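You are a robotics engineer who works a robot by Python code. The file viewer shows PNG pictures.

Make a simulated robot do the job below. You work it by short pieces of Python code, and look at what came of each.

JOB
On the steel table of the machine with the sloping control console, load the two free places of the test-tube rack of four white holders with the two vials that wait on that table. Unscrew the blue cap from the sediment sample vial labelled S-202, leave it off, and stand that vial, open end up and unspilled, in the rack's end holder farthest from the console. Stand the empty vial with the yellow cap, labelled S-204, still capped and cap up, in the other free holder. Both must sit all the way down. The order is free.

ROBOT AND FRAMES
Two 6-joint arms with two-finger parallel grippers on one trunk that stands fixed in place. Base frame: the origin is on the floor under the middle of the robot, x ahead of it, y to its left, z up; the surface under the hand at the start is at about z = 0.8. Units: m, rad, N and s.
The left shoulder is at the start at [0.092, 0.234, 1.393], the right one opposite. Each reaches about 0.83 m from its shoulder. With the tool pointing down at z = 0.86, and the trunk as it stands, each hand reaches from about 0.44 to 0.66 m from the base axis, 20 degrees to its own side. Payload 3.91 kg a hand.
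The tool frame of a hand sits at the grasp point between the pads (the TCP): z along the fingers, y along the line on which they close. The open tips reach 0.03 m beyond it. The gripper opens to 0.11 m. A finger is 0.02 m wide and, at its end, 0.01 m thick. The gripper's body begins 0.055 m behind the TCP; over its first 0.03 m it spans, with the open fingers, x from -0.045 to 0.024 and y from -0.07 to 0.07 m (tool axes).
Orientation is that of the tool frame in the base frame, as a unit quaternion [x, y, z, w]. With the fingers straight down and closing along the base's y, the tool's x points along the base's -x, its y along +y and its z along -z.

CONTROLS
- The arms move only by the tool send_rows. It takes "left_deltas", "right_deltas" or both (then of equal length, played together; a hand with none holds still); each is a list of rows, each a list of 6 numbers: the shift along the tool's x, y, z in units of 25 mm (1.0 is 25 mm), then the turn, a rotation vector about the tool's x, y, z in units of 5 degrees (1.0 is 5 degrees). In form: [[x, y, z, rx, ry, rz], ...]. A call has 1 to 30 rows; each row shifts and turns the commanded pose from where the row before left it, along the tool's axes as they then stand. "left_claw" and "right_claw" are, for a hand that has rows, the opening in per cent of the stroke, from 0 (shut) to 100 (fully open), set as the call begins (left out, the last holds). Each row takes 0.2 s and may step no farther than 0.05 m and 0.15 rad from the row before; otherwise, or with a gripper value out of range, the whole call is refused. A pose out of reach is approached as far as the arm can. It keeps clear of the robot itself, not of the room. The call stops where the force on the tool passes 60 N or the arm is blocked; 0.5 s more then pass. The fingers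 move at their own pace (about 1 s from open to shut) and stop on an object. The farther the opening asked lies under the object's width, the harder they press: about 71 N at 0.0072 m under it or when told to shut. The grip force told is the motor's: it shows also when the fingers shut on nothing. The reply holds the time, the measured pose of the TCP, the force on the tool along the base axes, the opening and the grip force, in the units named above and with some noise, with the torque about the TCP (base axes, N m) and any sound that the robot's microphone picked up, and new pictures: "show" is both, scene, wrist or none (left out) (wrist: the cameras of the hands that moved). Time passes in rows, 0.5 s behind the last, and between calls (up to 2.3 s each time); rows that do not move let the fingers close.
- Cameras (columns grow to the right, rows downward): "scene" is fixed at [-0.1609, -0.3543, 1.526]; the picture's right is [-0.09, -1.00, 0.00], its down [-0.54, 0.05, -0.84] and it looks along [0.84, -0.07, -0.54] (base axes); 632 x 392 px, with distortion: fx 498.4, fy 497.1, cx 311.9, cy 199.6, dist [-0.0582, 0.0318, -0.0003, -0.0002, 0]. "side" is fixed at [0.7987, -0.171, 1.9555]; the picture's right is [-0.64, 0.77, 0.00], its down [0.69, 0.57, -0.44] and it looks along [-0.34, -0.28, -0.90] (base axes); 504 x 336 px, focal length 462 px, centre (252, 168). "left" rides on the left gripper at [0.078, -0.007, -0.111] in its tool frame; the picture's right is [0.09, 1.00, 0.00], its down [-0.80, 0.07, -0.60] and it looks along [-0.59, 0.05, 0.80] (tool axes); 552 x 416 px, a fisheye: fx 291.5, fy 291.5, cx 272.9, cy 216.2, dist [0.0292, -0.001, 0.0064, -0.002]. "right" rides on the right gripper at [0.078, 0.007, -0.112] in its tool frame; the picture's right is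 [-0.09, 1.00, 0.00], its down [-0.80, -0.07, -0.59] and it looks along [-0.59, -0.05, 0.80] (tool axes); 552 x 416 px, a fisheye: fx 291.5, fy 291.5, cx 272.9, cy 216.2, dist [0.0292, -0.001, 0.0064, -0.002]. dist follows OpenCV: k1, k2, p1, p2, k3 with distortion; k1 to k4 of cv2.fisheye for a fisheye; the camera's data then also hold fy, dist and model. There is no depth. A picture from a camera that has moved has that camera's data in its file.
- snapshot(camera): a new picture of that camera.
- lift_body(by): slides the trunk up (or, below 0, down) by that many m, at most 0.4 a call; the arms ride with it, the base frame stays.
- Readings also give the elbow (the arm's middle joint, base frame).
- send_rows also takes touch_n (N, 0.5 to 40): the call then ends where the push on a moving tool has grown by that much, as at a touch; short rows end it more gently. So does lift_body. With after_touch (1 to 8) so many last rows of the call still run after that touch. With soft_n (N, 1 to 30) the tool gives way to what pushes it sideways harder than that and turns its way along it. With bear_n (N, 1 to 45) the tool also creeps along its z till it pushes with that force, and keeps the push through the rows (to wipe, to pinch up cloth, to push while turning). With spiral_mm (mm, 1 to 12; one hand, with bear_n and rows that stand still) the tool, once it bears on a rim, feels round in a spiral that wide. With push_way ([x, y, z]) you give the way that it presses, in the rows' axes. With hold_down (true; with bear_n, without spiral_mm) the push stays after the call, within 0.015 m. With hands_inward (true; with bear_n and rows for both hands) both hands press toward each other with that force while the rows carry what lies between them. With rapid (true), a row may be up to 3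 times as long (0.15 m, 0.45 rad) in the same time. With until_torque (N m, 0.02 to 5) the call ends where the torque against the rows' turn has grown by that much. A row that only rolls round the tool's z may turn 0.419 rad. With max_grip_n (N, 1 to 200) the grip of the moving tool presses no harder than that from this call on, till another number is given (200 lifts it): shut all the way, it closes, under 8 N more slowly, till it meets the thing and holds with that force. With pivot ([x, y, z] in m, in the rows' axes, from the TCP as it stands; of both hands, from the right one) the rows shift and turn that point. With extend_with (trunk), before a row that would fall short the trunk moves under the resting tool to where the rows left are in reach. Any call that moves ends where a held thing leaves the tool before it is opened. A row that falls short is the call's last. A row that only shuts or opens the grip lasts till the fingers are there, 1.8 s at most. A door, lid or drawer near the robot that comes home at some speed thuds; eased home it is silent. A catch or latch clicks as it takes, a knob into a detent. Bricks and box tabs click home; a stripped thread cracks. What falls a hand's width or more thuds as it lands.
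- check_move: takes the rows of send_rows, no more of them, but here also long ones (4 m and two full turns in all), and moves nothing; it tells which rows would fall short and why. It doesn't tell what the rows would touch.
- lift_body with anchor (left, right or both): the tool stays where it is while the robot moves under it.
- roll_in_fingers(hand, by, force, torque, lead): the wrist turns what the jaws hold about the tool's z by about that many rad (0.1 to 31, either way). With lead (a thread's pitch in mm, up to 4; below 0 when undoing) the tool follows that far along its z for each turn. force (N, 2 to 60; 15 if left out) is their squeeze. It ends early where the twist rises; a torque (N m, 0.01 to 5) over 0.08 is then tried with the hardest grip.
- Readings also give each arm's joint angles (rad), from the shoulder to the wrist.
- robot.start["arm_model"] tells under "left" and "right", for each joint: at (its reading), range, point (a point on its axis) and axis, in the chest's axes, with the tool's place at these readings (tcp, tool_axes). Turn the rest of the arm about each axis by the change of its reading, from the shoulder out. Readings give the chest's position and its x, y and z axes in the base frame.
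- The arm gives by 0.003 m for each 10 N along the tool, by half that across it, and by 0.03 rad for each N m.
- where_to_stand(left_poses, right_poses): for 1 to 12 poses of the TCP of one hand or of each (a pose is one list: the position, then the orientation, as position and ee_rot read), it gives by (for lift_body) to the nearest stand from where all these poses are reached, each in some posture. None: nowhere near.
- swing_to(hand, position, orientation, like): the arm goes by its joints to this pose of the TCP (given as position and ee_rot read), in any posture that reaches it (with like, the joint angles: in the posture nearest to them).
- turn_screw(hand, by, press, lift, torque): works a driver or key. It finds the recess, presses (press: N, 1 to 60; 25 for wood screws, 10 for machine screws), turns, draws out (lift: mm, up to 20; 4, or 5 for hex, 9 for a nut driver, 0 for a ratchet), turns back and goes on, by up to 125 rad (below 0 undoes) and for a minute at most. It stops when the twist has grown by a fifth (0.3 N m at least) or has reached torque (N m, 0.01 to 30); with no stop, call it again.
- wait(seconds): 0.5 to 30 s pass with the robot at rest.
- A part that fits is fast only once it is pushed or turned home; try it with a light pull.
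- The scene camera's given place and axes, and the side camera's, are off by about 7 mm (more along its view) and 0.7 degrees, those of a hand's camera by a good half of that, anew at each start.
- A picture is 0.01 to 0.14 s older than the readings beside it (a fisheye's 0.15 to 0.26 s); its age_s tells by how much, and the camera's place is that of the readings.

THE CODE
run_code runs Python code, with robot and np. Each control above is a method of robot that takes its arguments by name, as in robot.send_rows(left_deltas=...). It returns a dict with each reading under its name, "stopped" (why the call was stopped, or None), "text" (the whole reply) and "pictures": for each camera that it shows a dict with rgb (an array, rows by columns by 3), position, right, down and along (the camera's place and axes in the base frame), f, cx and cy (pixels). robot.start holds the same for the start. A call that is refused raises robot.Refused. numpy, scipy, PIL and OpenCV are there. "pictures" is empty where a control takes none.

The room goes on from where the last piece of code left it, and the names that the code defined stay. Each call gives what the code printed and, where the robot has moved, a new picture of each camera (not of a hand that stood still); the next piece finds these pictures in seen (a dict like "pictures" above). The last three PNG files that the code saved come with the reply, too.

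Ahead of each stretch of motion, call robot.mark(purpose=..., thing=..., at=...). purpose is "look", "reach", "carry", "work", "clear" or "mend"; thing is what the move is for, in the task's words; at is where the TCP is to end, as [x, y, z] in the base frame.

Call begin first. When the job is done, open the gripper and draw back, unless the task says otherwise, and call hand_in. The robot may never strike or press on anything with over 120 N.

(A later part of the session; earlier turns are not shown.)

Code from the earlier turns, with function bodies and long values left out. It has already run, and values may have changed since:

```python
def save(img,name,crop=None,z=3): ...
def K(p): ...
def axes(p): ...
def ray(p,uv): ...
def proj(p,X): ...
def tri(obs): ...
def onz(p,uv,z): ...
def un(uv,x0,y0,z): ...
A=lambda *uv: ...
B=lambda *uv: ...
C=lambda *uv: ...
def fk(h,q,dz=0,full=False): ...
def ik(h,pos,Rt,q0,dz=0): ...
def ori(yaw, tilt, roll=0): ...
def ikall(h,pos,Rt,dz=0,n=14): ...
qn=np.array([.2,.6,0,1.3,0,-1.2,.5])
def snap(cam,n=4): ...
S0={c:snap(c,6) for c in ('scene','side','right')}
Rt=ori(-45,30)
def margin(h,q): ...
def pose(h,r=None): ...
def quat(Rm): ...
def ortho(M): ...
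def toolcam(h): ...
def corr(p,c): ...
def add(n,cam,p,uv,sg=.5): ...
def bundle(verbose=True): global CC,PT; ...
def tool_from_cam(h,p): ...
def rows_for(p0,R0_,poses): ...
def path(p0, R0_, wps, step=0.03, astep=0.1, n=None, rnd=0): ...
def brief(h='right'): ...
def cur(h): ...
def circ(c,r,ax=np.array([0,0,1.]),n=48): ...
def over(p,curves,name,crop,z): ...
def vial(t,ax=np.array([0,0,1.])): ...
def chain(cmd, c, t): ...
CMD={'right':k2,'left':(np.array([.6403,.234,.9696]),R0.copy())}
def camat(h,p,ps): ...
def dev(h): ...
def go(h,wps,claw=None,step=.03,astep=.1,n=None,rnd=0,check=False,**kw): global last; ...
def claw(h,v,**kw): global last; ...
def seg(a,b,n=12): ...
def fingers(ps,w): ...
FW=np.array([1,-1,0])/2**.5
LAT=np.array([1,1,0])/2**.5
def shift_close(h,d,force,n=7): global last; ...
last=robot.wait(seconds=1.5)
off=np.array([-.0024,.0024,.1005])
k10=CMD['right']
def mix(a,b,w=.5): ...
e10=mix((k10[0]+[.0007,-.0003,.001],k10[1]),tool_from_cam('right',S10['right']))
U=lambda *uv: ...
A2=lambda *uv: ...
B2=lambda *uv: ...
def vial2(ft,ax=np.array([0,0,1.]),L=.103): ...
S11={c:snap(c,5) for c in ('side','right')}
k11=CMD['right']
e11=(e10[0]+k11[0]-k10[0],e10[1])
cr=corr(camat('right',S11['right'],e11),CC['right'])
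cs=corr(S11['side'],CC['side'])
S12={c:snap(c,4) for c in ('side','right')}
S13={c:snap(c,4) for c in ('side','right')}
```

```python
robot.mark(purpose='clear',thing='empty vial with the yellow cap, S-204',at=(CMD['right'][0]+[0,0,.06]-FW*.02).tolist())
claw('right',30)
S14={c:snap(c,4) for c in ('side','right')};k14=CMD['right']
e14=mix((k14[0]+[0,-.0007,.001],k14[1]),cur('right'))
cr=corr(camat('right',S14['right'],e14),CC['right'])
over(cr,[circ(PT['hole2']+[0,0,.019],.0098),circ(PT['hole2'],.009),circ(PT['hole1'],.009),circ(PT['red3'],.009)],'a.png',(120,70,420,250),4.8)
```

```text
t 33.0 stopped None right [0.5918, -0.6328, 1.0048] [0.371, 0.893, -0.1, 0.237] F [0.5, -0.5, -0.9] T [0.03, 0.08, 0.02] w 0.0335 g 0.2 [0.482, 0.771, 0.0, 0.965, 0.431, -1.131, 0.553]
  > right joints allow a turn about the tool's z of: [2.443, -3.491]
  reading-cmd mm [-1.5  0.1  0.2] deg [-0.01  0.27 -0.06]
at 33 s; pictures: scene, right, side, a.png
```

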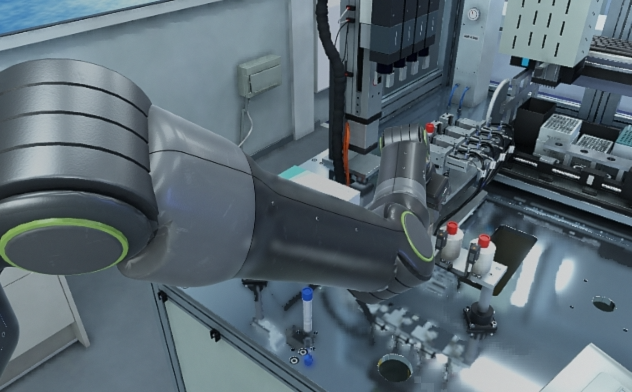

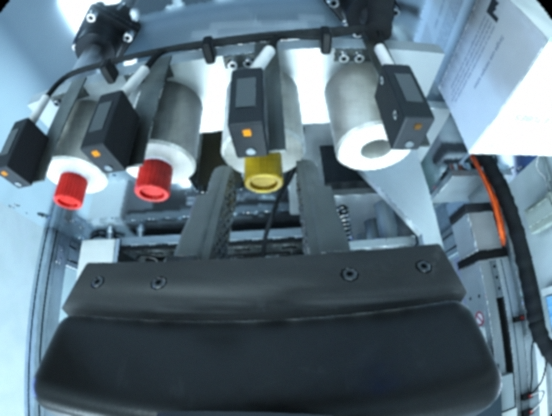

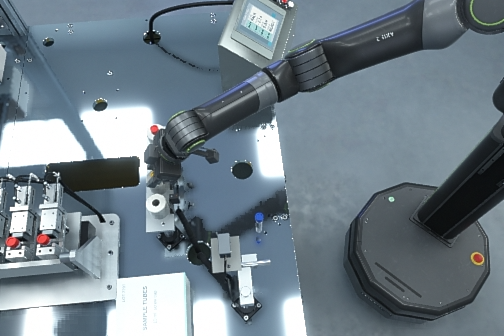

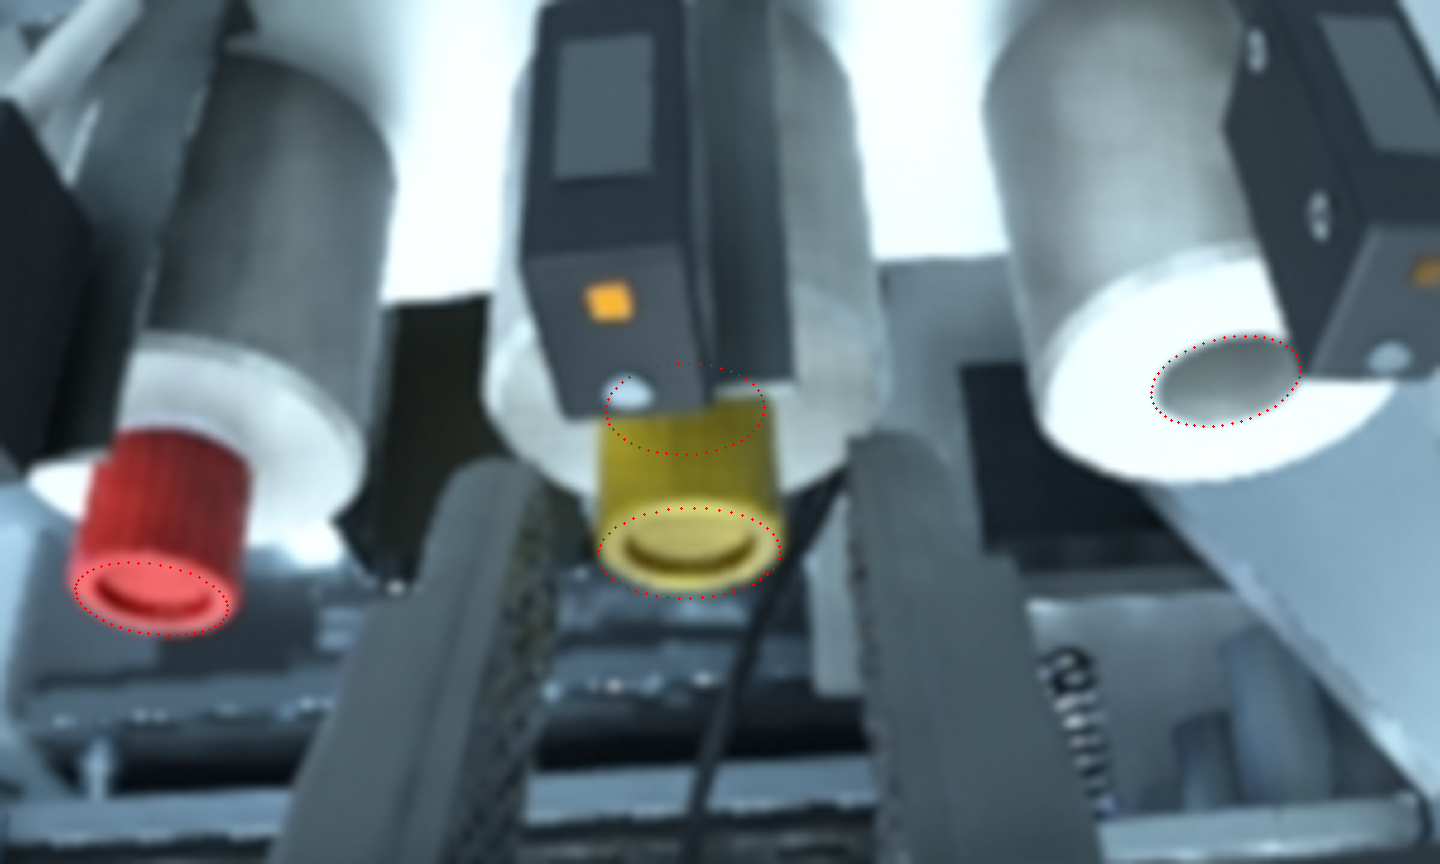

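```python
cs0=corr(S0['side'],CC['side']);cc0=corr(S0['scene'],CC['scene'])
print('plate corner',tri([(cs0,B(645,681)[1]),(cc0,A(312,242)[1])]))
obs=[onz(cs0,B(*uv)[1],z) for uv,z in (((645,681),.975),((503,690),.975),((594,662),1.005),((538,666),1.005),((803,806),.968),((733,770),.975))]
obs=np.array(obs);print(obs)
BT=np.array([.4953,-.4033,.901])
for yaw in (-45,-20,0,15,30,45):
    Rr=ori(yaw,0);l=(obs-BT)@Rr
    d=lambda x0,x1,y:np.hypot(np.maximum(0,np.maximum(x0-l[:,0],l[:,0]-x1)),np.maximum(0,np.abs(l[:,1])-y)).min()
    print(yaw,round(d(-.028,.028,.075),3),round(d(-.05,0,.022),3),[ik('right',BT+[0,0,z],Rr,qn) for z in (.01,.09)])
Rb=ori(10,0)
c=CMD['right'][0]
wps=[(c+[0,0,.07]-FW*.02,Rt),(np.array([.49,-.51,1.06]),ori(-20,20)),(np.array([.478,-.42,.99]),ori(10,4)),(BT+[0,0,.06],Rb)]
q=np.array(last['right_joint angles'])
for pp,rr in path(*CMD['right'],wps,.03,rnd=.03):
    q,e=ik('right',pp,rr,q);l=(obs-pp)@rr
    d=lambda x0,x1,y,z1:np.linalg.norm([np.maximum(0,np.maximum(x0-l[:,0],l[:,0]-x1)),np.maximum(0,np.abs(l[:,1])-y),np.maximum(0,l[:,2]-z1)],axis=0).min()
    print(pp,q,round(e,4),round(min(d(-.028,.028,.075,-.055),d(-.05,0,.022,-.055),d(-.01,.01,.04,.03)),3))
go('right',wps,rnd=.03,check=True)
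```

```text
plate corner (array([ 0.5806, -0.3935,  0.9728]), [0.0012, 0.0012])
[[ 0.581  -0.3917  0.975 ]
 [ 0.6239 -0.4371  0.975 ]
 [ 0.5952 -0.4072  1.005 ]
 [ 0.6118 -0.4245  1.005 ]
 [ 0.5786 -0.3044  0.968 ]
 [ 0.5872 -0.3366  0.975 ]]
-45 0.024 0.047 [(array([ 0.3   ,  0.4648,  0.    ,  1.3344,  0.4561, -1.6498,  0.7539]), np.float64(4.406835319506898e-11)), (array([ 0.3292,  0.5523,  0.    ,  1.5374,  0.5602, -1.8611,  0.851 ]), np.float64(6.456805500521192e-11))]
-20 0.04 0.032 [(array([ 0.2999,  0.4649,  0.    ,  1.3344,  0.4561, -1.6497,  0.3175]), np.float64(1.8124721608759943e-10)), (array([ 0.3292,  0.5523,  0.    ,  1.5374,  0.5603, -1.8611,  0.4147]), np.float64(2.0780529852799595e-09))]
0 0.058 0.036 [(array([ 0.2999,  0.4649,  0.    ,  1.3344,  0.4561, -1.6497, -0.0316]), np.float64(2.2610238982905164e-09)), (array([ 0.3292,  0.5524,  0.    ,  1.5374,  0.5603, -1.8611,  0.0656]), np.float64(1.3590180440007035e-08))]
15 0.058 0.036 [(array([ 0.2999,  0.4649,  0.    ,  1.3344,  0.4562, -1.6497, -0.2934]), np.float64(1.0691136817063565e-08)), (array([ 0.3292,  0.5524,  0.    ,  1.5374,  0.5603, -1.8611, -0.1962]), np.float64(6.670450008442081e-08))]
30 0.052 0.032 [(array([ 0.3   ,  0.4649,  0.    ,  1.3343,  0.4562, -1.6497, -0.5552]), np.float64(4.124509732141026e-12)), (array([ 0.3292,  0.5524,  0.    ,  1.5373,  0.5604, -1.8611, -0.4581]), np.float64(3.649563276121349e-10))]
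45 0.04 0.036 [(array([ 0.3   ,  0.4649,  0.    ,  1.3343,  0.4562, -1.6497, -0.817 ]), np.float64(1.677001609802126e-09)), (array([ 0.3292,  0.5524,  0.    ,  1.5373,  0.5604, -1.861 , -0.7199]), np.float64(2.810556045248407e-08))]
[ 0.5917 -0.63    1.0113] [ 0.4972  0.773   0.      0.9581  0.4316 -1.1382  0.5459] 0.0 0.122
[ 0.5892 -0.6274  1.0238] [ 0.4836  0.7893  0.      1.0159  0.4419 -1.1813  0.5639] 0.0 0.125
[ 0.5856 -0.6238  1.0416] [ 0.4683  0.8132  0.      1.0906  0.4581 -1.239   0.5879] 0.0 0.131
[ 0.5786 -0.6162  1.0597] [ 0.4417  0.8391  0.      1.1884  0.4766 -1.3053  0.6257] 0.0 0.136
[ 0.5654 -0.6008  1.069 ] [ 0.3933  0.8686  0.      1.2978  0.5408 -1.3631  0.6062] 0.0 0.136
[ 0.5468 -0.5784  1.0676] [ 0.325   0.8894  0.      1.414   0.6119 -1.4038  0.5751] 0.0 0.133
[ 0.5284 -0.5563  1.0652] [ 0.2639  0.9059  0.      1.5157  0.6746 -1.4349  0.5464] 0.0 0.12
[ 0.5117 -0.5362  1.0629] [ 0.2135  0.9185  0.      1.5999  0.7274 -1.4591  0.5195] 0.0 0.112
[ 0.4989 -0.5191  1.0597] [ 0.1787  0.9219  0.      1.6584  0.7671 -1.4775  0.486 ] 0.0 0.107
[ 0.4911 -0.5047  1.0541] [ 0.1654  0.907   0.      1.6877  0.783  -1.505   0.4365] 0.0 0.101
[ 0.4876 -0.4918  1.0459] [ 0.1703  0.8738  0.      1.6921  0.778  -1.5435  0.3676] 0.0 0.096
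[ 0.4858 -0.4785  1.0355] [ 0.1826  0.8303  0.      1.6833  0.7639 -1.5859  0.2838] 0.0 0.093
[ 0.4838 -0.4639  1.0241] [ 0.1967  0.7808  0.      1.6708  0.7429 -1.6332  0.1915] 0.0 0.088
[ 0.4818 -0.4486  1.0123] [ 0.2118  0.7279  0.      1.6545  0.7149 -1.682   0.0956] 0.0 0.087
[ 0.48   -0.4342  1.0009] [ 0.2267  0.6763  0.      1.6353  0.6823 -1.7271  0.0037] 0.0 0.091
[ 0.4818 -0.4222  0.9888] [ 0.2474  0.6255  0.      1.5985  0.6423 -1.7576 -0.0838] 0.0 0.081
[ 0.4855 -0.4134  0.978 ] [ 0.2705  0.5793  0.      1.5568  0.5911 -1.7794 -0.113 ] 0.0 0.068
[ 0.4909 -0.4076  0.9684] [ 0.2939  0.5435  0.      1.5093  0.5481 -1.7852 -0.1325] 0.0 0.057
[ 0.4953 -0.4033  0.961 ] [ 0.3126  0.5179  0.      1.4697  0.5166 -1.7858 -0.147 ] 0.0 0.049
19 every row is in reach
at 33 s; pictures: scene, side
```

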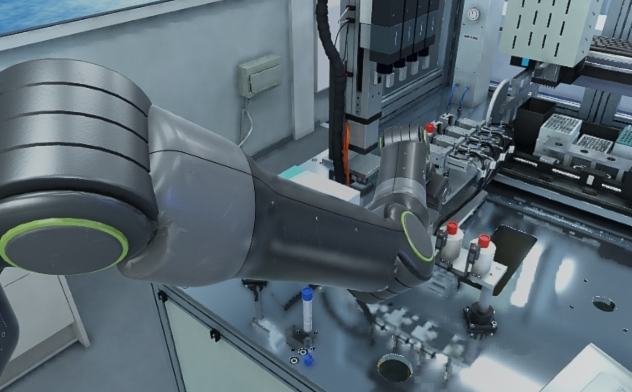

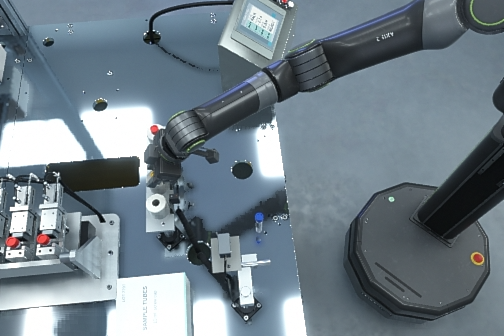

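```python
Rb=ori(0,0)
wps=[(c+[0,0,.07]-FW*.02,Rt),(np.array([.49,-.51,1.06]),ori(-25,20)),(np.array([.486,-.42,.99]),ori(0,4)),(BT+[0,0,.05],Rb)]
robot.mark(purpose='reach',thing='sediment sample vial S-202 with the blue cap',at=(BT+[0,0,.013]).tolist())
go('right',wps,claw=36,rnd=.03)
S15={c:snap(c,4) for c in ('scene','side','right')};k15=CMD['right']
e15=mix((k15[0]+[0,-.0005,.001],k15[1]),cur('right'))
over(corr(camat('right',S15['right'],e15),CC['right']),vial2(BT-[0,0,.103]),'a.png',(190,30,360,230),6)
save(S15['scene']['rgb'],'b.png',(365,192,515,300),8)
```

```text
t 37.0 stopped None right [0.4944, -0.4042, 0.9523] [0.001, 1.0, -0.001, -0.002] F [0.1, -0.3, -0.7] T [-0.01, 0.02, 0.03] w 0.0395 g 0.1 [0.293, 0.511, 0.0, 1.482, 0.508, -1.777, 0.03]
  > right joints allow a turn about the tool's z of: [2.967, -2.967]
  reading-cmd mm [-1.  -0.1  2.1] deg [-0.2   0.12  0.14]
at 37 s; pictures: scene, right, side, a.png, b.png
```

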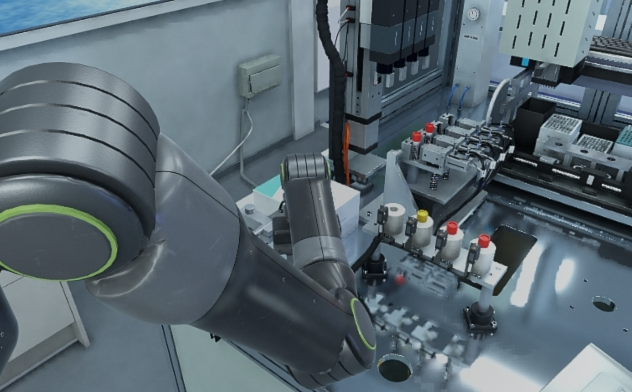

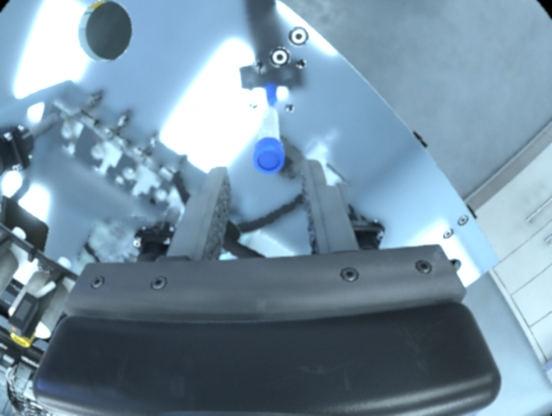

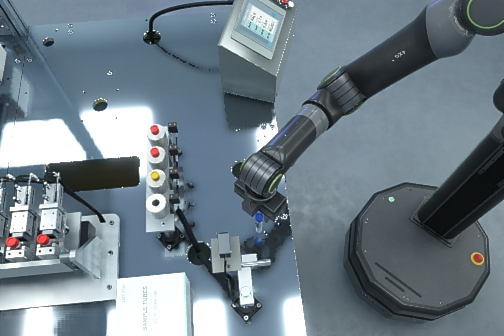

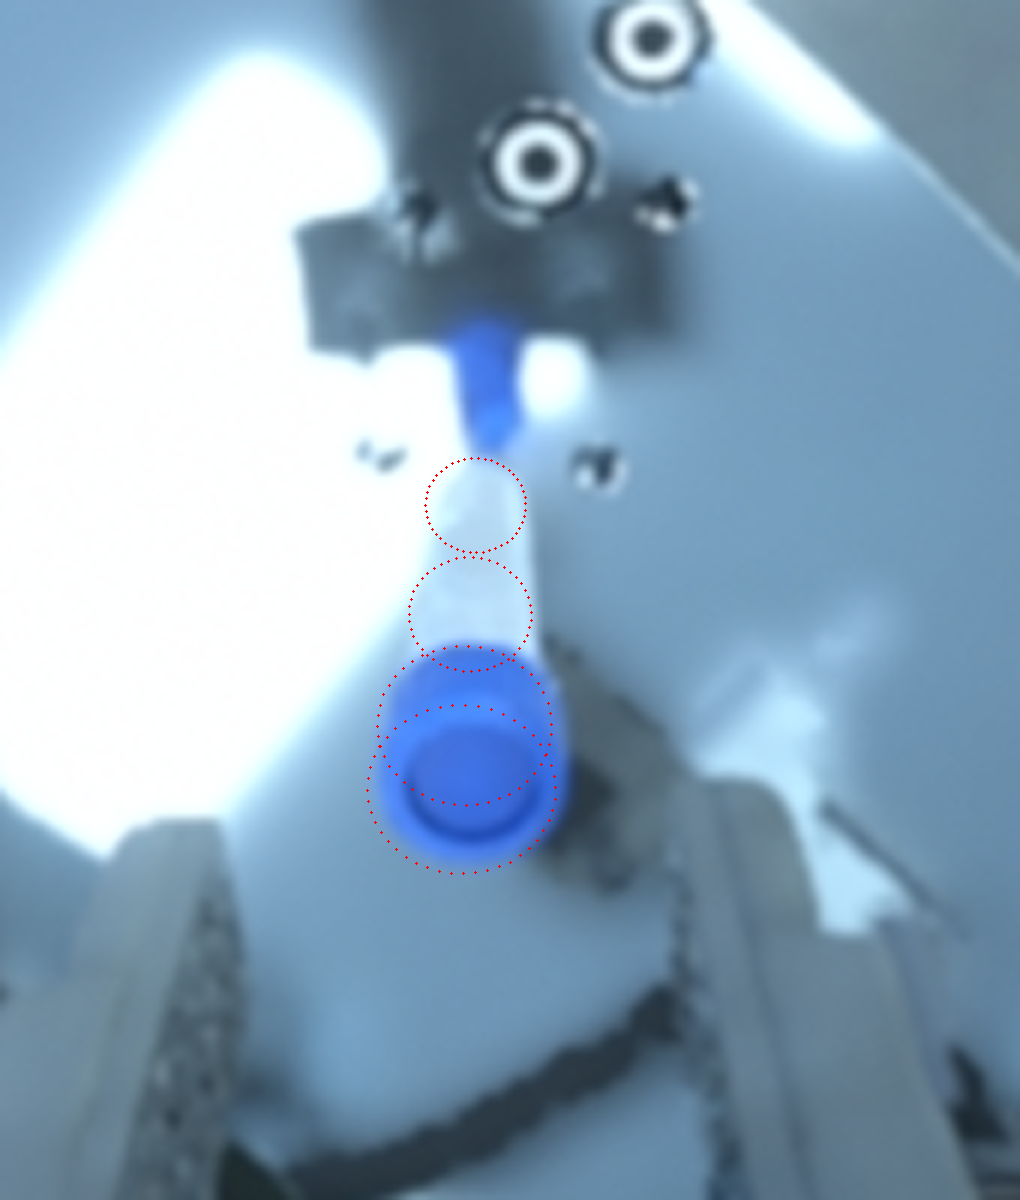

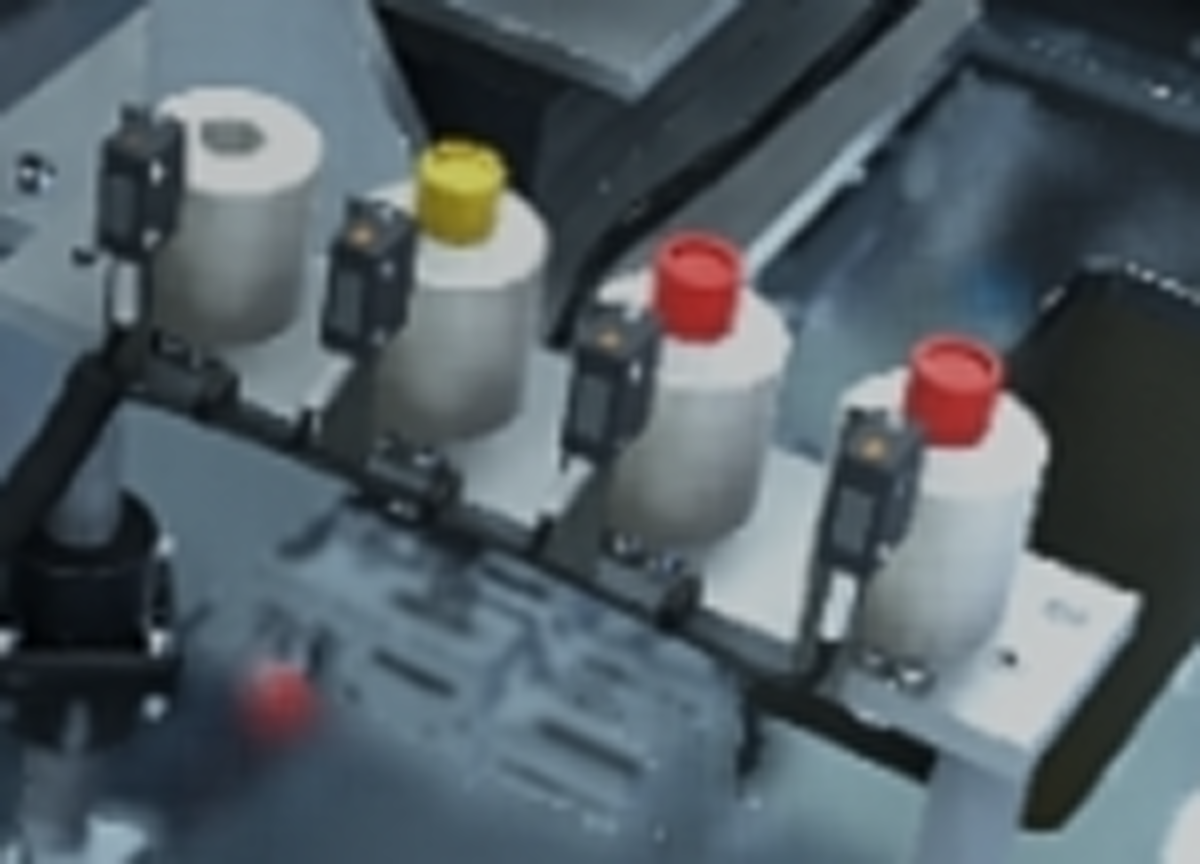

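```python
Bm=onz(corr(camat('right',S15['right'],e15),CC['right']),un((474,782),190,30,6),.901);print(Bm,Bm-e15[0])
go('right',[(k15[0]+(Bm+[0,0,.0125]-e15[0]),Rb)],step=.014)
S16={c:snap(c,4) for c in ('side','right')};k16=CMD['right']
tcR=corr(toolcam('right'),CC['right']);t=dict(tcR);t['rgb']=S16['right']['rgb']
dn=np.array([0,0,-1.])
over(t,vial2(np.array([0,0,.0125+.103]),dn),'a.png',(190,70,360,270),6)
```

```text
[ 0.4944 -0.4019  0.901 ] [-0.0004  0.0017 -0.0515]
t 38.7 stopped None right [0.4948, -0.4013, 0.9132] [0.001, 1.0, -0.001, -0.001] F [0.1, 1.0, 0.0] T [0.01, 0.05, -0.03] w 0.0395 g 0.3 [0.286, 0.464, 0.0, 1.37, 0.454, -1.667, -0.017]
  > right joints allow a turn about the tool's z of: [2.967, -2.967]
  reading-cmd mm [ 0.8 -1.3  1.9] deg [-0.13  0.01  0.03]
at 39 s; pictures: scene, right, side, a.png
```

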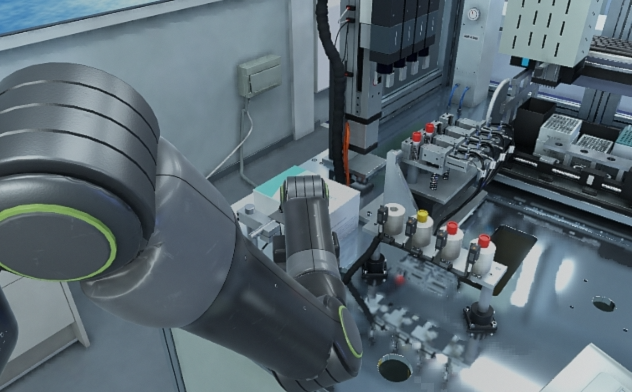

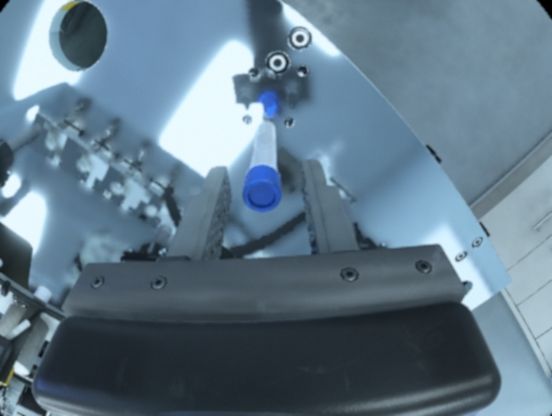

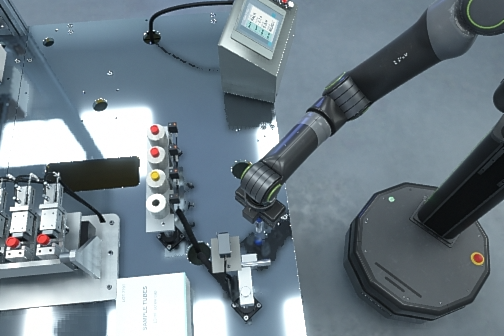

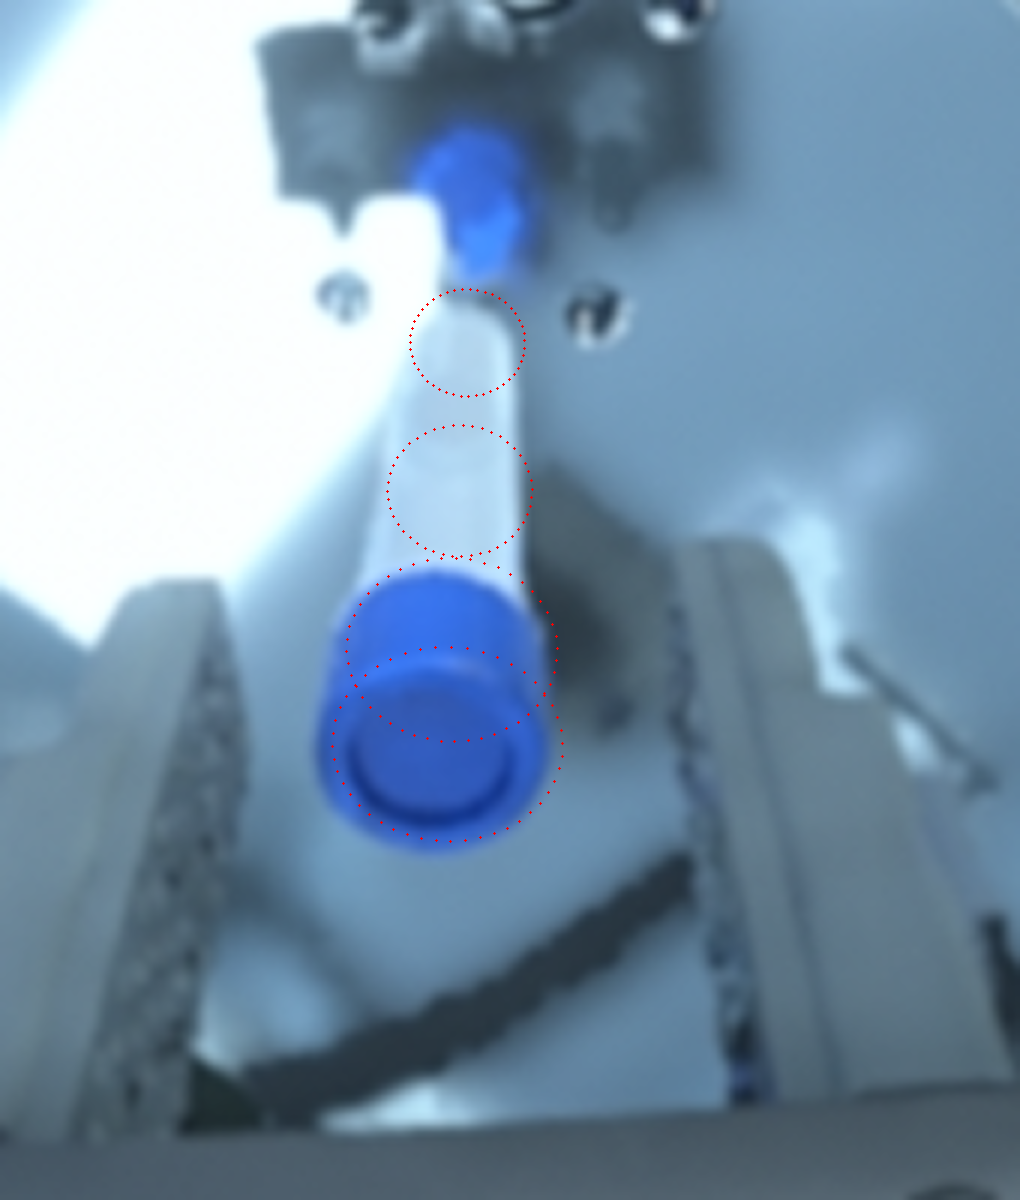

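```python
shift_close('right',np.array([.0008,-.001,0]),18,n=9)
pa=snap('right',3);kb=CMD['right']
robot.mark(purpose='carry',thing='sediment sample vial S-202 with the blue cap',at=[.55,-.1,.955])
if last['right_grip_force']>10:
    rows=rows_for(*kb,[(kb[0]+[0,0,.002],Rb),(kb[0]+[0,0,.004],Rb)])+[[0]*6]*3
    last=robot.send_rows(right_deltas=rows);CMD['right']=(kb[0]+[0,0,.004],Rb);brief()
pb=snap('right',3)
save(np.hstack([x['rgb'][100:230,230:300] for x in (S16['right'],pa,pb)]),'a.png',None,7)
```

```text
t 40.8 stopped None right [0.4961, -0.4013, 0.9138] [0.001, 1.0, 0.001, -0.001] F [0.6, -1.1, -0.4] T [0.03, 0.0, 0.01] w 0.0191 g 20.4 [0.291, 0.464, 0.0, 1.365, 0.459, -1.665, -0.019]
  > right joints allow a turn about the tool's z of: [2.967, -2.967]
  reading-cmd mm [1.2 0.3 2.7] deg [ 0.14 -0.   -0.01]
t 41.9 stopped None right [0.4959, -0.4025, 0.9185] [0.001, 1.0, 0.001, -0.001] F [-0.1, -1.1, -0.2] T [-0.01, 0.01, -0.03] w 0.0191 g 20.5 [0.288, 0.469, 0.0, 1.379, 0.464, -1.677, -0.014]
  > right joints allow a turn about the tool's z of: [2.967, -2.967]
at 42 s; pictures: scene, right, side, a.png
```

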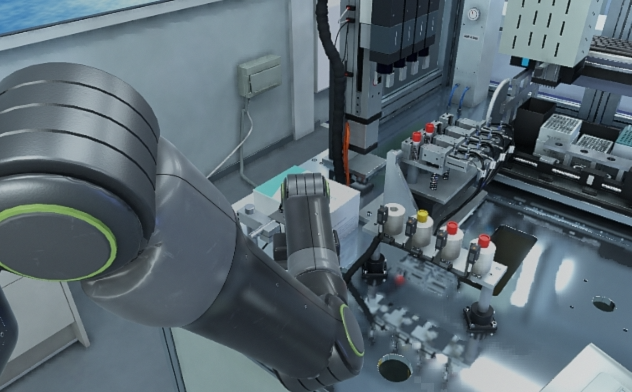

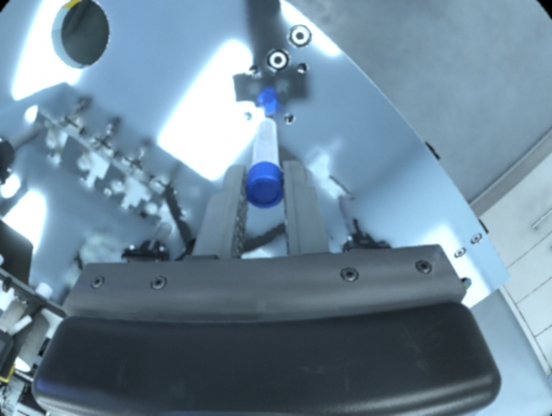

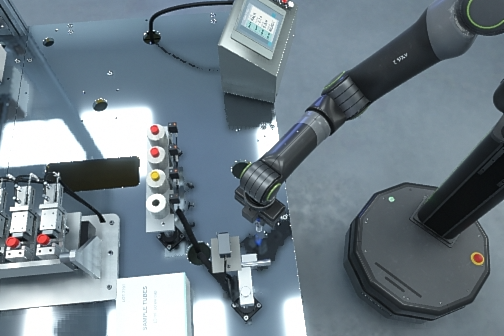

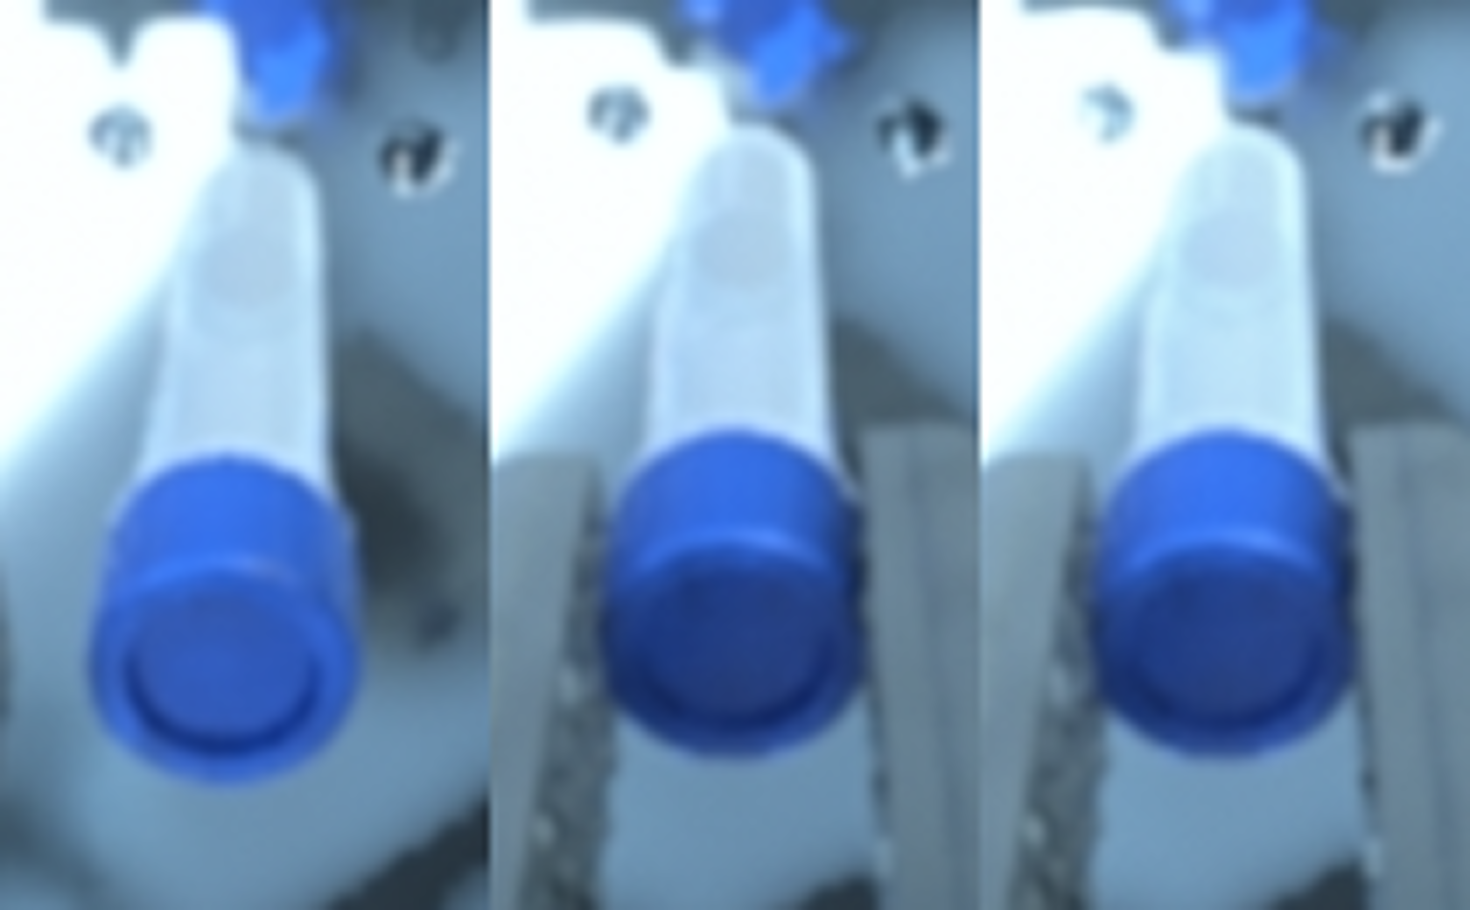

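```python
M=np.array([.545,-.10,.888]);RL=ori(-62,90)
c=CMD['right'][0]
wR=[(c+[-.003,.005,.014],Rb),(np.array([.49,-.28,.935]),Rb),(np.array([.51,-.2,.943]),Rb),(M+[0,0,.067],Rb)]
wL=[(M-RL[:,2]*.075,RL)]
N=22
PR=path(*CMD['right'],wR,n=N,rnd=.03);PL=path(*CMD['left'],wL,n=N)
q=np.array(last['right_joint angles']);ql=np.array(last['left_joint angles'])
for (pp,rr),(pl,rl) in zip(PR,PL):
    q,e=ik('right',pp,rr,q);ql,el=ik('left',pl,rl,ql);l=(obs-pp)@rr
    d=lambda x0,x1,y,z1:np.linalg.norm([np.maximum(0,np.maximum(x0-l[:,0],l[:,0]-x1)),np.maximum(0,np.abs(l[:,1])-y),np.maximum(0,l[:,2]-z1)],axis=0).min()
    print(pp,q.round(2),round(e,4),round(min(d(-.028,.028,.075,-.055),d(-.05,0,.022,-.055),d(-.01,.01,.04,.03)),3),ql.round(2),round(el,4))
rR=rows_for(*CMD['right'],PR);rL=rows_for(*CMD['left'],PL)
print(np.linalg.norm(np.array(rL)[:,3:],axis=1).max()*np.radians(5))
print(robot.check_move(right_deltas=rR+[[0]*6]*3+[[0,0,-1.3,0,0,0]],left_deltas=rL+[[0,0,1,0,0,0]]*3+[[0]*6])['text'])
print(ik('left',M,RL,ql),ik('right',M+[0,0,.1],Rb,q))
```

```text
[ 0.4945 -0.4005  0.9217] [ 0.3   0.47  0.    1.37  0.46 -1.68 -0.02] 0.0 0.037 [ 0.75  0.14  0.    0.94  0.18 -1.64  0.08] 0.0
[ 0.4935 -0.3957  0.9259] [ 0.3   0.47  0.    1.4   0.46 -1.7  -0.  ] 0.0 0.038 [ 0.72  0.13  0.    1.    0.19 -1.63  0.07] 0.0
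[ 0.493  -0.386   0.9277] [ 0.29  0.45  0.    1.42  0.44 -1.72  0.01] 0.0 0.039 [ 0.67  0.12  0.    1.07  0.2  -1.61  0.05] 0.0
[ 0.4923 -0.3735  0.9304] [ 0.29  0.42  0.    1.45  0.42 -1.74  0.02] 0.0 0.04 [ 0.62  0.1   0.    1.15  0.22 -1.57  0.02] 0.0
[ 0.4918 -0.3569  0.9317] [ 0.29  0.39  0.    1.48  0.39 -1.77  0.04] 0.0 0.043 [ 0.55  0.08  0.    1.23  0.24 -1.52 -0.03] 0.0
[ 0.4913 -0.338   0.9325] [ 0.29  0.34  0.    1.5   0.35 -1.79  0.05] 0.0 0.044 [ 0.49  0.06  0.    1.3   0.27 -1.45 -0.08] 0.0
[ 0.4909 -0.3184  0.9334] [ 0.29  0.29  0.    1.53  0.3  -1.81  0.06] 0.0 0.043 [ 0.43  0.03  0.    1.36  0.31 -1.36 -0.15] 0.0
[ 0.4908 -0.2997  0.9342] [ 0.29  0.25  0.    1.54  0.26 -1.83  0.07] 0.0 0.043 [ 0.37  0.01  0.    1.39  0.35 -1.28 -0.23] 0.0
[ 0.492  -0.2826  0.9353] [ 0.3   0.2   0.    1.55  0.21 -1.84  0.07] 0.0 0.043 [ 0.32 -0.01  0.    1.42  0.4  -1.2  -0.32] 0.0
[ 0.494  -0.2671  0.9365] [ 0.31  0.16  0.    1.55  0.17 -1.85  0.08] 0.0 0.044 [ 0.28 -0.03  0.    1.42  0.46 -1.12 -0.41] 0.0
[ 0.4969 -0.2527  0.9377] [ 0.32  0.13  0.    1.55  0.14 -1.86  0.08] 0.0 0.05 [ 0.25 -0.05  0.    1.42  0.53 -1.06 -0.5 ] 0.0
[ 0.5004 -0.2384  0.9392] [ 0.33  0.09  0.    1.54  0.1  -1.86  0.08] 0.0 0.057 [ 0.22 -0.06  0.    1.41  0.6  -0.99 -0.62] 0.0
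[ 0.5043 -0.2231  0.9407] [ 0.35  0.06  0.    1.53  0.07 -1.86  0.09] 0.0 0.054 [ 0.19 -0.08  0.    1.39  0.7  -0.93 -0.75] 0.0
[ 0.5089 -0.2065  0.9425] [ 0.37  0.02  0.    1.51  0.03 -1.86  0.09] 0.0 0.056 [ 0.17 -0.09  0.    1.35  0.83 -0.88 -0.92] 0.0
[ 0.5143 -0.1886  0.9444] [ 0.39 -0.02  0.    1.49 -0.   -1.86  0.1 ] 0.0 0.063 [ 0.16 -0.1   0.    1.3   0.99 -0.83 -1.12] 0.0
[ 0.5204 -0.1702  0.9466] [ 0.41 -0.06  0.    1.46 -0.04 -1.86  0.11] 0.0 0.074 [ 0.15 -0.12  0.    1.23  1.17 -0.82 -1.35] 0.0
[ 0.5267 -0.1524  0.9487] [ 0.44 -0.1   0.    1.42 -0.07 -1.85  0.13] 0.0 0.088 [ 0.16 -0.13  0.    1.14  1.35 -0.83 -1.59] 0.0
[ 0.5323 -0.1364  0.9506] [ 0.46 -0.13  0.    1.39 -0.09 -1.84  0.14] 0.0 0.102 [ 0.18 -0.13  0.    1.04  1.51 -0.86 -1.79] 0.0
[ 0.5369 -0.1232  0.9522] [ 0.48 -0.15  0.    1.36 -0.11 -1.83  0.15] 0.0 0.114 [ 0.2  -0.14  0.    0.95  1.63 -0.9  -1.96] 0.0
[ 0.5404 -0.1131  0.9534] [ 0.5  -0.17  0.    1.33 -0.12 -1.82  0.17] 0.0 0.124 [ 0.22 -0.14  0.    0.87  1.71 -0.95 -2.08] 0.0
[ 0.543  -0.1058  0.9543] [ 0.51 -0.18  0.    1.32 -0.13 -1.81  0.18] 0.0 0.131 [ 0.25 -0.14  0.    0.8   1.77 -0.98 -2.17] 0.0
[ 0.545 -0.1    0.955] [ 0.52 -0.19  0.    1.3  -0.14 -1.81  0.18] 0.0 0.136 [ 0.27 -0.15  0.    0.74  1.82 -1.01 -2.25] 0.0
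0.11145934457114555
every row is in reach
(array([ 0.6256, -0.213 ,  0.    ,  0.1229,  2.1249, -1.0107, -2.6231]), np.float64(0.0022682196353903876)) (array([ 0.5441, -0.192 ,  0.    ,  1.3806, -0.1393, -1.9079,  0.1789]), np.float64(1.1577599027732442e-08))
at 42 s; pictures: scene, side
```

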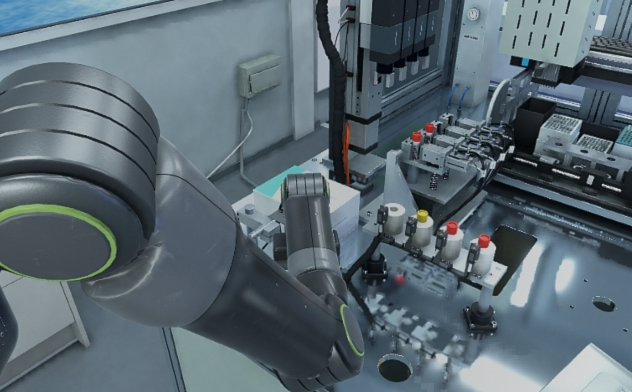

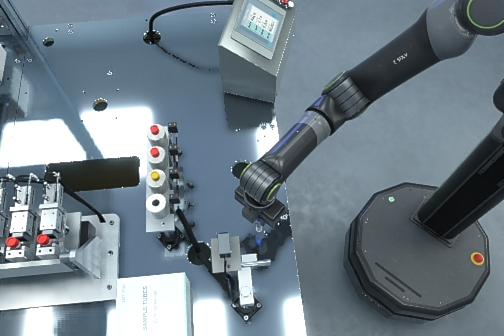

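```python
res=[]
for x in (.52,.54,.56,.58):
  for y in (-.11,-.09,-.07,-.05):
    for z in (.875,.89,.905,.92):
        Mx=np.array([x,y,z])
        q1,e1=ik('right',Mx+[0,0,.105],Rb,q);q2,e2=ik('right',Mx+[-.007,0,.057],ori(25,30),q)
        if max(e1,e2)>1e-4: continue
        for yaw in (-70,-60,-50):
            q3,e3=ik('left',Mx-ori(yaw,90)[:,2]*.004,ori(yaw,90),ql)
            if e3<1e-4: res.append((min(margin('right',q1)+.04,q1[1]+.4,margin('right',q2),margin('left',q3),q3[3]-.4),Mx,yaw,q1.round(2),q2.round(2),q3.round(2)))
res.sort(key=lambda a:-a[0])
for a in res[:10]: print(round(a[0],2),*a[1:])
```

```text
0.13 [ 0.58  -0.07   0.905] -50 [ 0.69 -0.2   0.    1.21 -0.11 -1.88  0.25] [ 0.33 -0.25  0.    1.51 -0.06 -1.33 -0.34] [ 0.44 -0.21  0.    0.53  2.09 -0.79 -2.48]
0.13 [ 0.56 -0.07  0.89] -50 [ 0.62 -0.23  0.    1.28 -0.15 -1.88  0.23] [ 0.26 -0.27  0.    1.55 -0.08 -1.31 -0.37] [ 0.4  -0.22  0.    0.53  2.11 -0.82 -2.52]
0.13 [ 0.52  -0.09   0.875] -50 [ 0.47 -0.25  0.    1.46 -0.21 -1.91  0.15] [ 0.12 -0.28  0.    1.66 -0.06 -1.3  -0.44] [ 0.3  -0.27  0.    0.57  2.08 -0.82 -2.58]
0.12 [ 0.58 -0.07  0.92] -50 [ 0.7  -0.2   0.    1.24 -0.11 -1.92  0.25] [ 0.34 -0.25  0.    1.55 -0.06 -1.38 -0.33] [ 0.38 -0.22  0.    0.68  1.97 -0.76 -2.35]
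0.12 [ 0.58 -0.07  0.92] -60 [ 0.7  -0.2   0.    1.24 -0.11 -1.92  0.25] [ 0.34 -0.25  0.    1.55 -0.06 -1.38 -0.33] [ 0.5  -0.17  0.    0.52  1.92 -0.92 -2.3 ]
0.12 [ 0.56  -0.07   0.905] -60 [ 0.63 -0.23  0.    1.31 -0.15 -1.92  0.23] [ 0.27 -0.28  0.    1.59 -0.08 -1.35 -0.37] [ 0.45 -0.18  0.    0.53  1.93 -0.93 -2.34]
0.12 [ 0.56  -0.07   0.905] -50 [ 0.63 -0.23  0.    1.31 -0.15 -1.92  0.23] [ 0.27 -0.28  0.    1.59 -0.08 -1.35 -0.37] [ 0.34 -0.23  0.    0.68  1.99 -0.78 -2.4 ]
0.12 [ 0.54 -0.09  0.89] -50 [ 0.54 -0.22  0.    1.4  -0.17 -1.93  0.18] [ 0.19 -0.25  0.    1.64 -0.05 -1.34 -0.4 ] [ 0.33 -0.26  0.    0.6   2.05 -0.79 -2.52]
0.11 [ 0.58  -0.05   0.905] -50 [ 0.71 -0.24  0.    1.17 -0.13 -1.86  0.27] [ 0.33 -0.29  0.    1.48 -0.11 -1.32 -0.33] [ 0.41 -0.18  0.    0.6   2.05 -0.81 -2.41]
0.11 [ 0.56  -0.09   0.905] -50 [ 0.61 -0.19  0.    1.34 -0.12 -1.94  0.21] [ 0.26 -0.23  0.    1.61 -0.03 -1.37 -0.37] [ 0.37 -0.26  0.    0.62  2.03 -0.77 -2.46]
at 42 s; pictures: none, as the robot has not moved
```

```python
M=np.array([.56,-.07,.897]);RL=ori(-52,90)
wR=[(c+[-.003,.005,.014],Rb),(np.array([.49,-.28,.938]),Rb),(np.array([.51,-.2,.949]),Rb),(M+[0,0,.074],Rb)]
wL=[(M-RL[:,2]*.075,RL)]
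N=23
rR=rows_for(*CMD['right'],path(*CMD['right'],wR,n=N,rnd=.03));rL=rows_for(*CMD['left'],path(*CMD['left'],wL,n=N))
ck=robot.check_move(right_deltas=rR+[[0]*6]*3+[[0,0,-1.3,0,0,0]],left_deltas=rL+[[0,0,1,0,0,0]]*3+[[0]*6])['text'];print(ck)
if ck=='every row is in reach':
    robot.mark(purpose='carry',thing='sediment sample vial S-202 with the blue cap',at=wR[-1][0].tolist())
    last=robot.send_rows(right_deltas=rR,left_deltas=rL,left_claw=36);brief();brief('left')
    CMD['right']=wR[-1];CMD['left']=wL[-1];dev('right');dev('left')
    S17={c_:snap(c_,4) for c_ in ('left','right')}
    ft=cur('right')[0]-[0,0,.0135+.103]
    over(S17['left'],vial2(ft)+fingers(cur('left'),.0395),'a.png',(170,50,380,280),5.5)
    save(S17['right']['rgb'],'b.png',(180,30,460,260),5)
```

```text
left hand would fall short: row 25, 26 (row 25: the arm would meet the robot's body; short by 0.008 m and 0.0 rad; the last pose is in reach with the trunk moved by -0.55 m; with extend_with the robot looks for a place from which the rows are in reach)
at 42 s; pictures: scene, side
```

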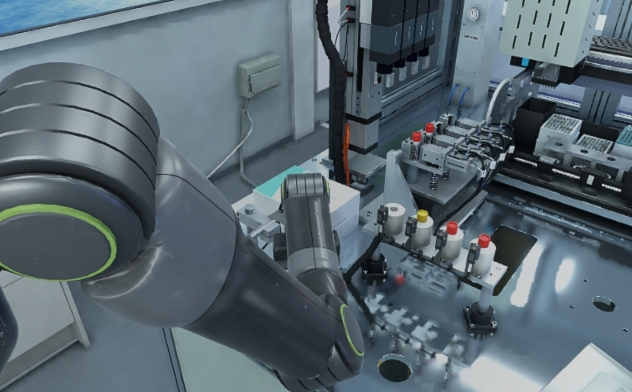

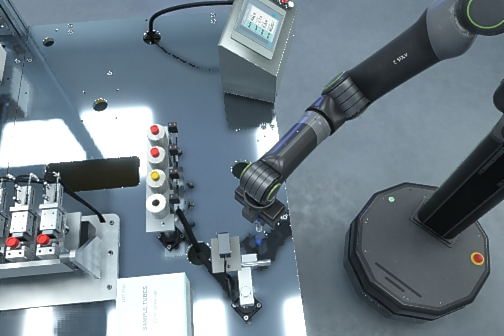

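```python
def chk(Mx,yaw,ry=55):
    RLx=ori(yaw,90)
    PR=[(np.array([.49,-.28,.938]),Rb),(Mx+[0,0,.074],Rb),(Mx+[0,0,.074],Rb),(Mx+[0,0,.074],ori(90,0)),(Mx+[0,0,.074],ori(-90,0)),(Mx+[0,0,.108],Rb),(Mx+[-.02,-.04,.11],ori(ry,30)),(Mx+[0,0,.055],ori(ry,30))]
    PL=[(Mx-RLx[:,2]*.075,RLx)]*2+[(Mx+RLx[:,2]*.003,RLx)]*6
    return robot.check_move(right_deltas=rows_for(*CMD['right'],PR),left_deltas=rows_for(*CMD['left'],PL))['text'],ik('left',Mx,RLx,ql)
for Mx,yaw in (([.56,-.07,.905],-62),([.57,-.06,.91],-60),([.58,-.05,.915],-58),([.58,-.07,.92],-60),([.55,-.08,.905],-65)):
    print(Mx,yaw,chk(np.array(Mx),yaw))
```

```text
[0.56, -0.07, 0.905] -62 ('every row is in reach', (array([ 0.4955, -0.172 ,  0.    ,  0.4561,  1.94  , -0.9675, -2.3631]), np.float64(6.242878993907554e-10)))
[0.57, -0.06, 0.91] -60 ('every row is in reach', (array([ 0.4827, -0.1621,  0.    ,  0.5035,  1.9436, -0.9401, -2.3347]), np.float64(7.320217948963374e-11)))
[0.58, -0.05, 0.915] -58 ('every row is in reach', (array([ 0.4744, -0.152 ,  0.    ,  0.5422,  1.951 , -0.9128, -2.3117]), np.float64(1.1749469770787116e-11)))
[0.58, -0.07, 0.92] -60 ('every row is in reach', (array([ 0.5135, -0.1739,  0.    ,  0.4911,  1.9424, -0.9191, -2.3238]), np.float64(9.438831758193417e-10)))
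[0.55, -0.08, 0.905] -65 ('every row is in reach', (array([ 0.5   , -0.1807,  0.    ,  0.4452,  1.8996, -0.9987, -2.3496]), np.float64(5.212411620595984e-11)))
at 42 s; pictures: scene, side
```

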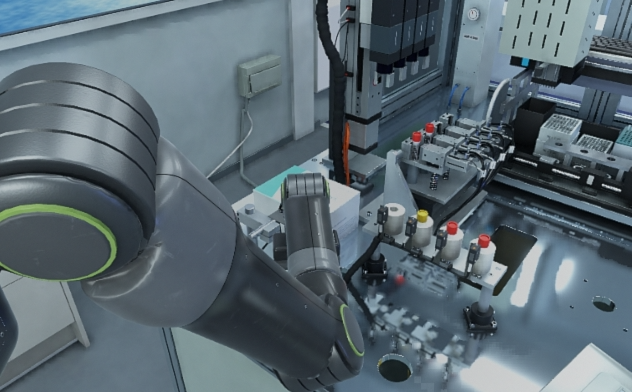

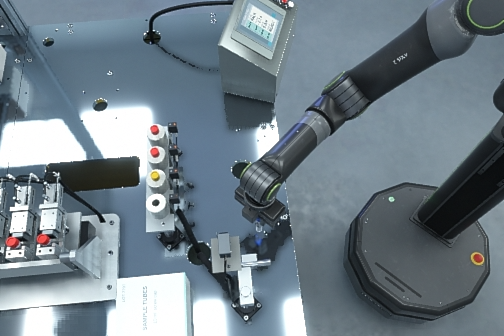

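```python
M=np.array([.57,-.06,.91]);RL=ori(-60,90)
wR=[(c+[-.003,.005,.014],Rb),(np.array([.49,-.28,.943]),Rb),(np.array([.51,-.2,.957]),Rb),(M+[0,0,.074],Rb)]
wL=[(M-RL[:,2]*.07,RL)]
rR=rows_for(*CMD['right'],path(*CMD['right'],wR,n=N,rnd=.03));rL=rows_for(*CMD['left'],path(*CMD['left'],wL,n=N))
ck=robot.check_move(right_deltas=rR,left_deltas=rL)['text'];print(ck)
if ck=='every row is in reach':
    robot.mark(purpose='carry',thing='sediment sample vial S-202 with the blue cap',at=wR[-1][0].tolist())
    last=robot.send_rows(right_deltas=rR,left_deltas=rL,left_claw=36);brief();brief('left')
    CMD['right']=wR[-1];CMD['left']=wL[-1];dev('right');dev('left')
    S17={c_:snap(c_,4) for c_ in ('left','right')}
    ft=cur('right')[0]-[0,0,.0135+.103]
    over(S17['left'],vial2(ft)+fingers(cur('left'),.0395),'a.png',(170,50,380,280),5.5)
    save(S17['right']['rgb'],'b.png',(180,30,460,260),5)
```

```text
every row is in reach
t 47.7 stopped None right [0.5711, -0.0595, 0.9849] [0.001, 1.0, 0.0, -0.001] F [-0.1, -0.3, -0.2] T [0.03, 0.01, 0.01] w 0.0191 g 19.9 [0.637, -0.243, 0.0, 1.206, -0.155, -1.824, 0.25]
  > left joints allow a turn about the tool's z of: [0.873, -5.061]
  > right joints allow a turn about the tool's z of: [2.618, -3.142]
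t 47.7 stopped None left [0.534, 0.0022, 0.912] [0.353, 0.614, -0.353, 0.611] F [-0.2, -0.1, -0.1] T [0.02, 0.02, 0.0] w 0.0399 g 0.1 [0.246, -0.094, 0.0, 0.89, 1.787, -0.995, -2.103]
  > left joints allow a turn about the tool's z of: [0.873, -5.061]
  > right joints allow a turn about the tool's z of: [2.618, -3.142]
  reading-cmd mm [1.3 1.6 0.2] deg [ 0.1  -0.08  0.05]
  reading-cmd mm [-1.9  0.3  0.9] deg [ 0.06  0.11 -0.01]
at 48 s; pictures: scene, right, left, side, a.png, b.png
```

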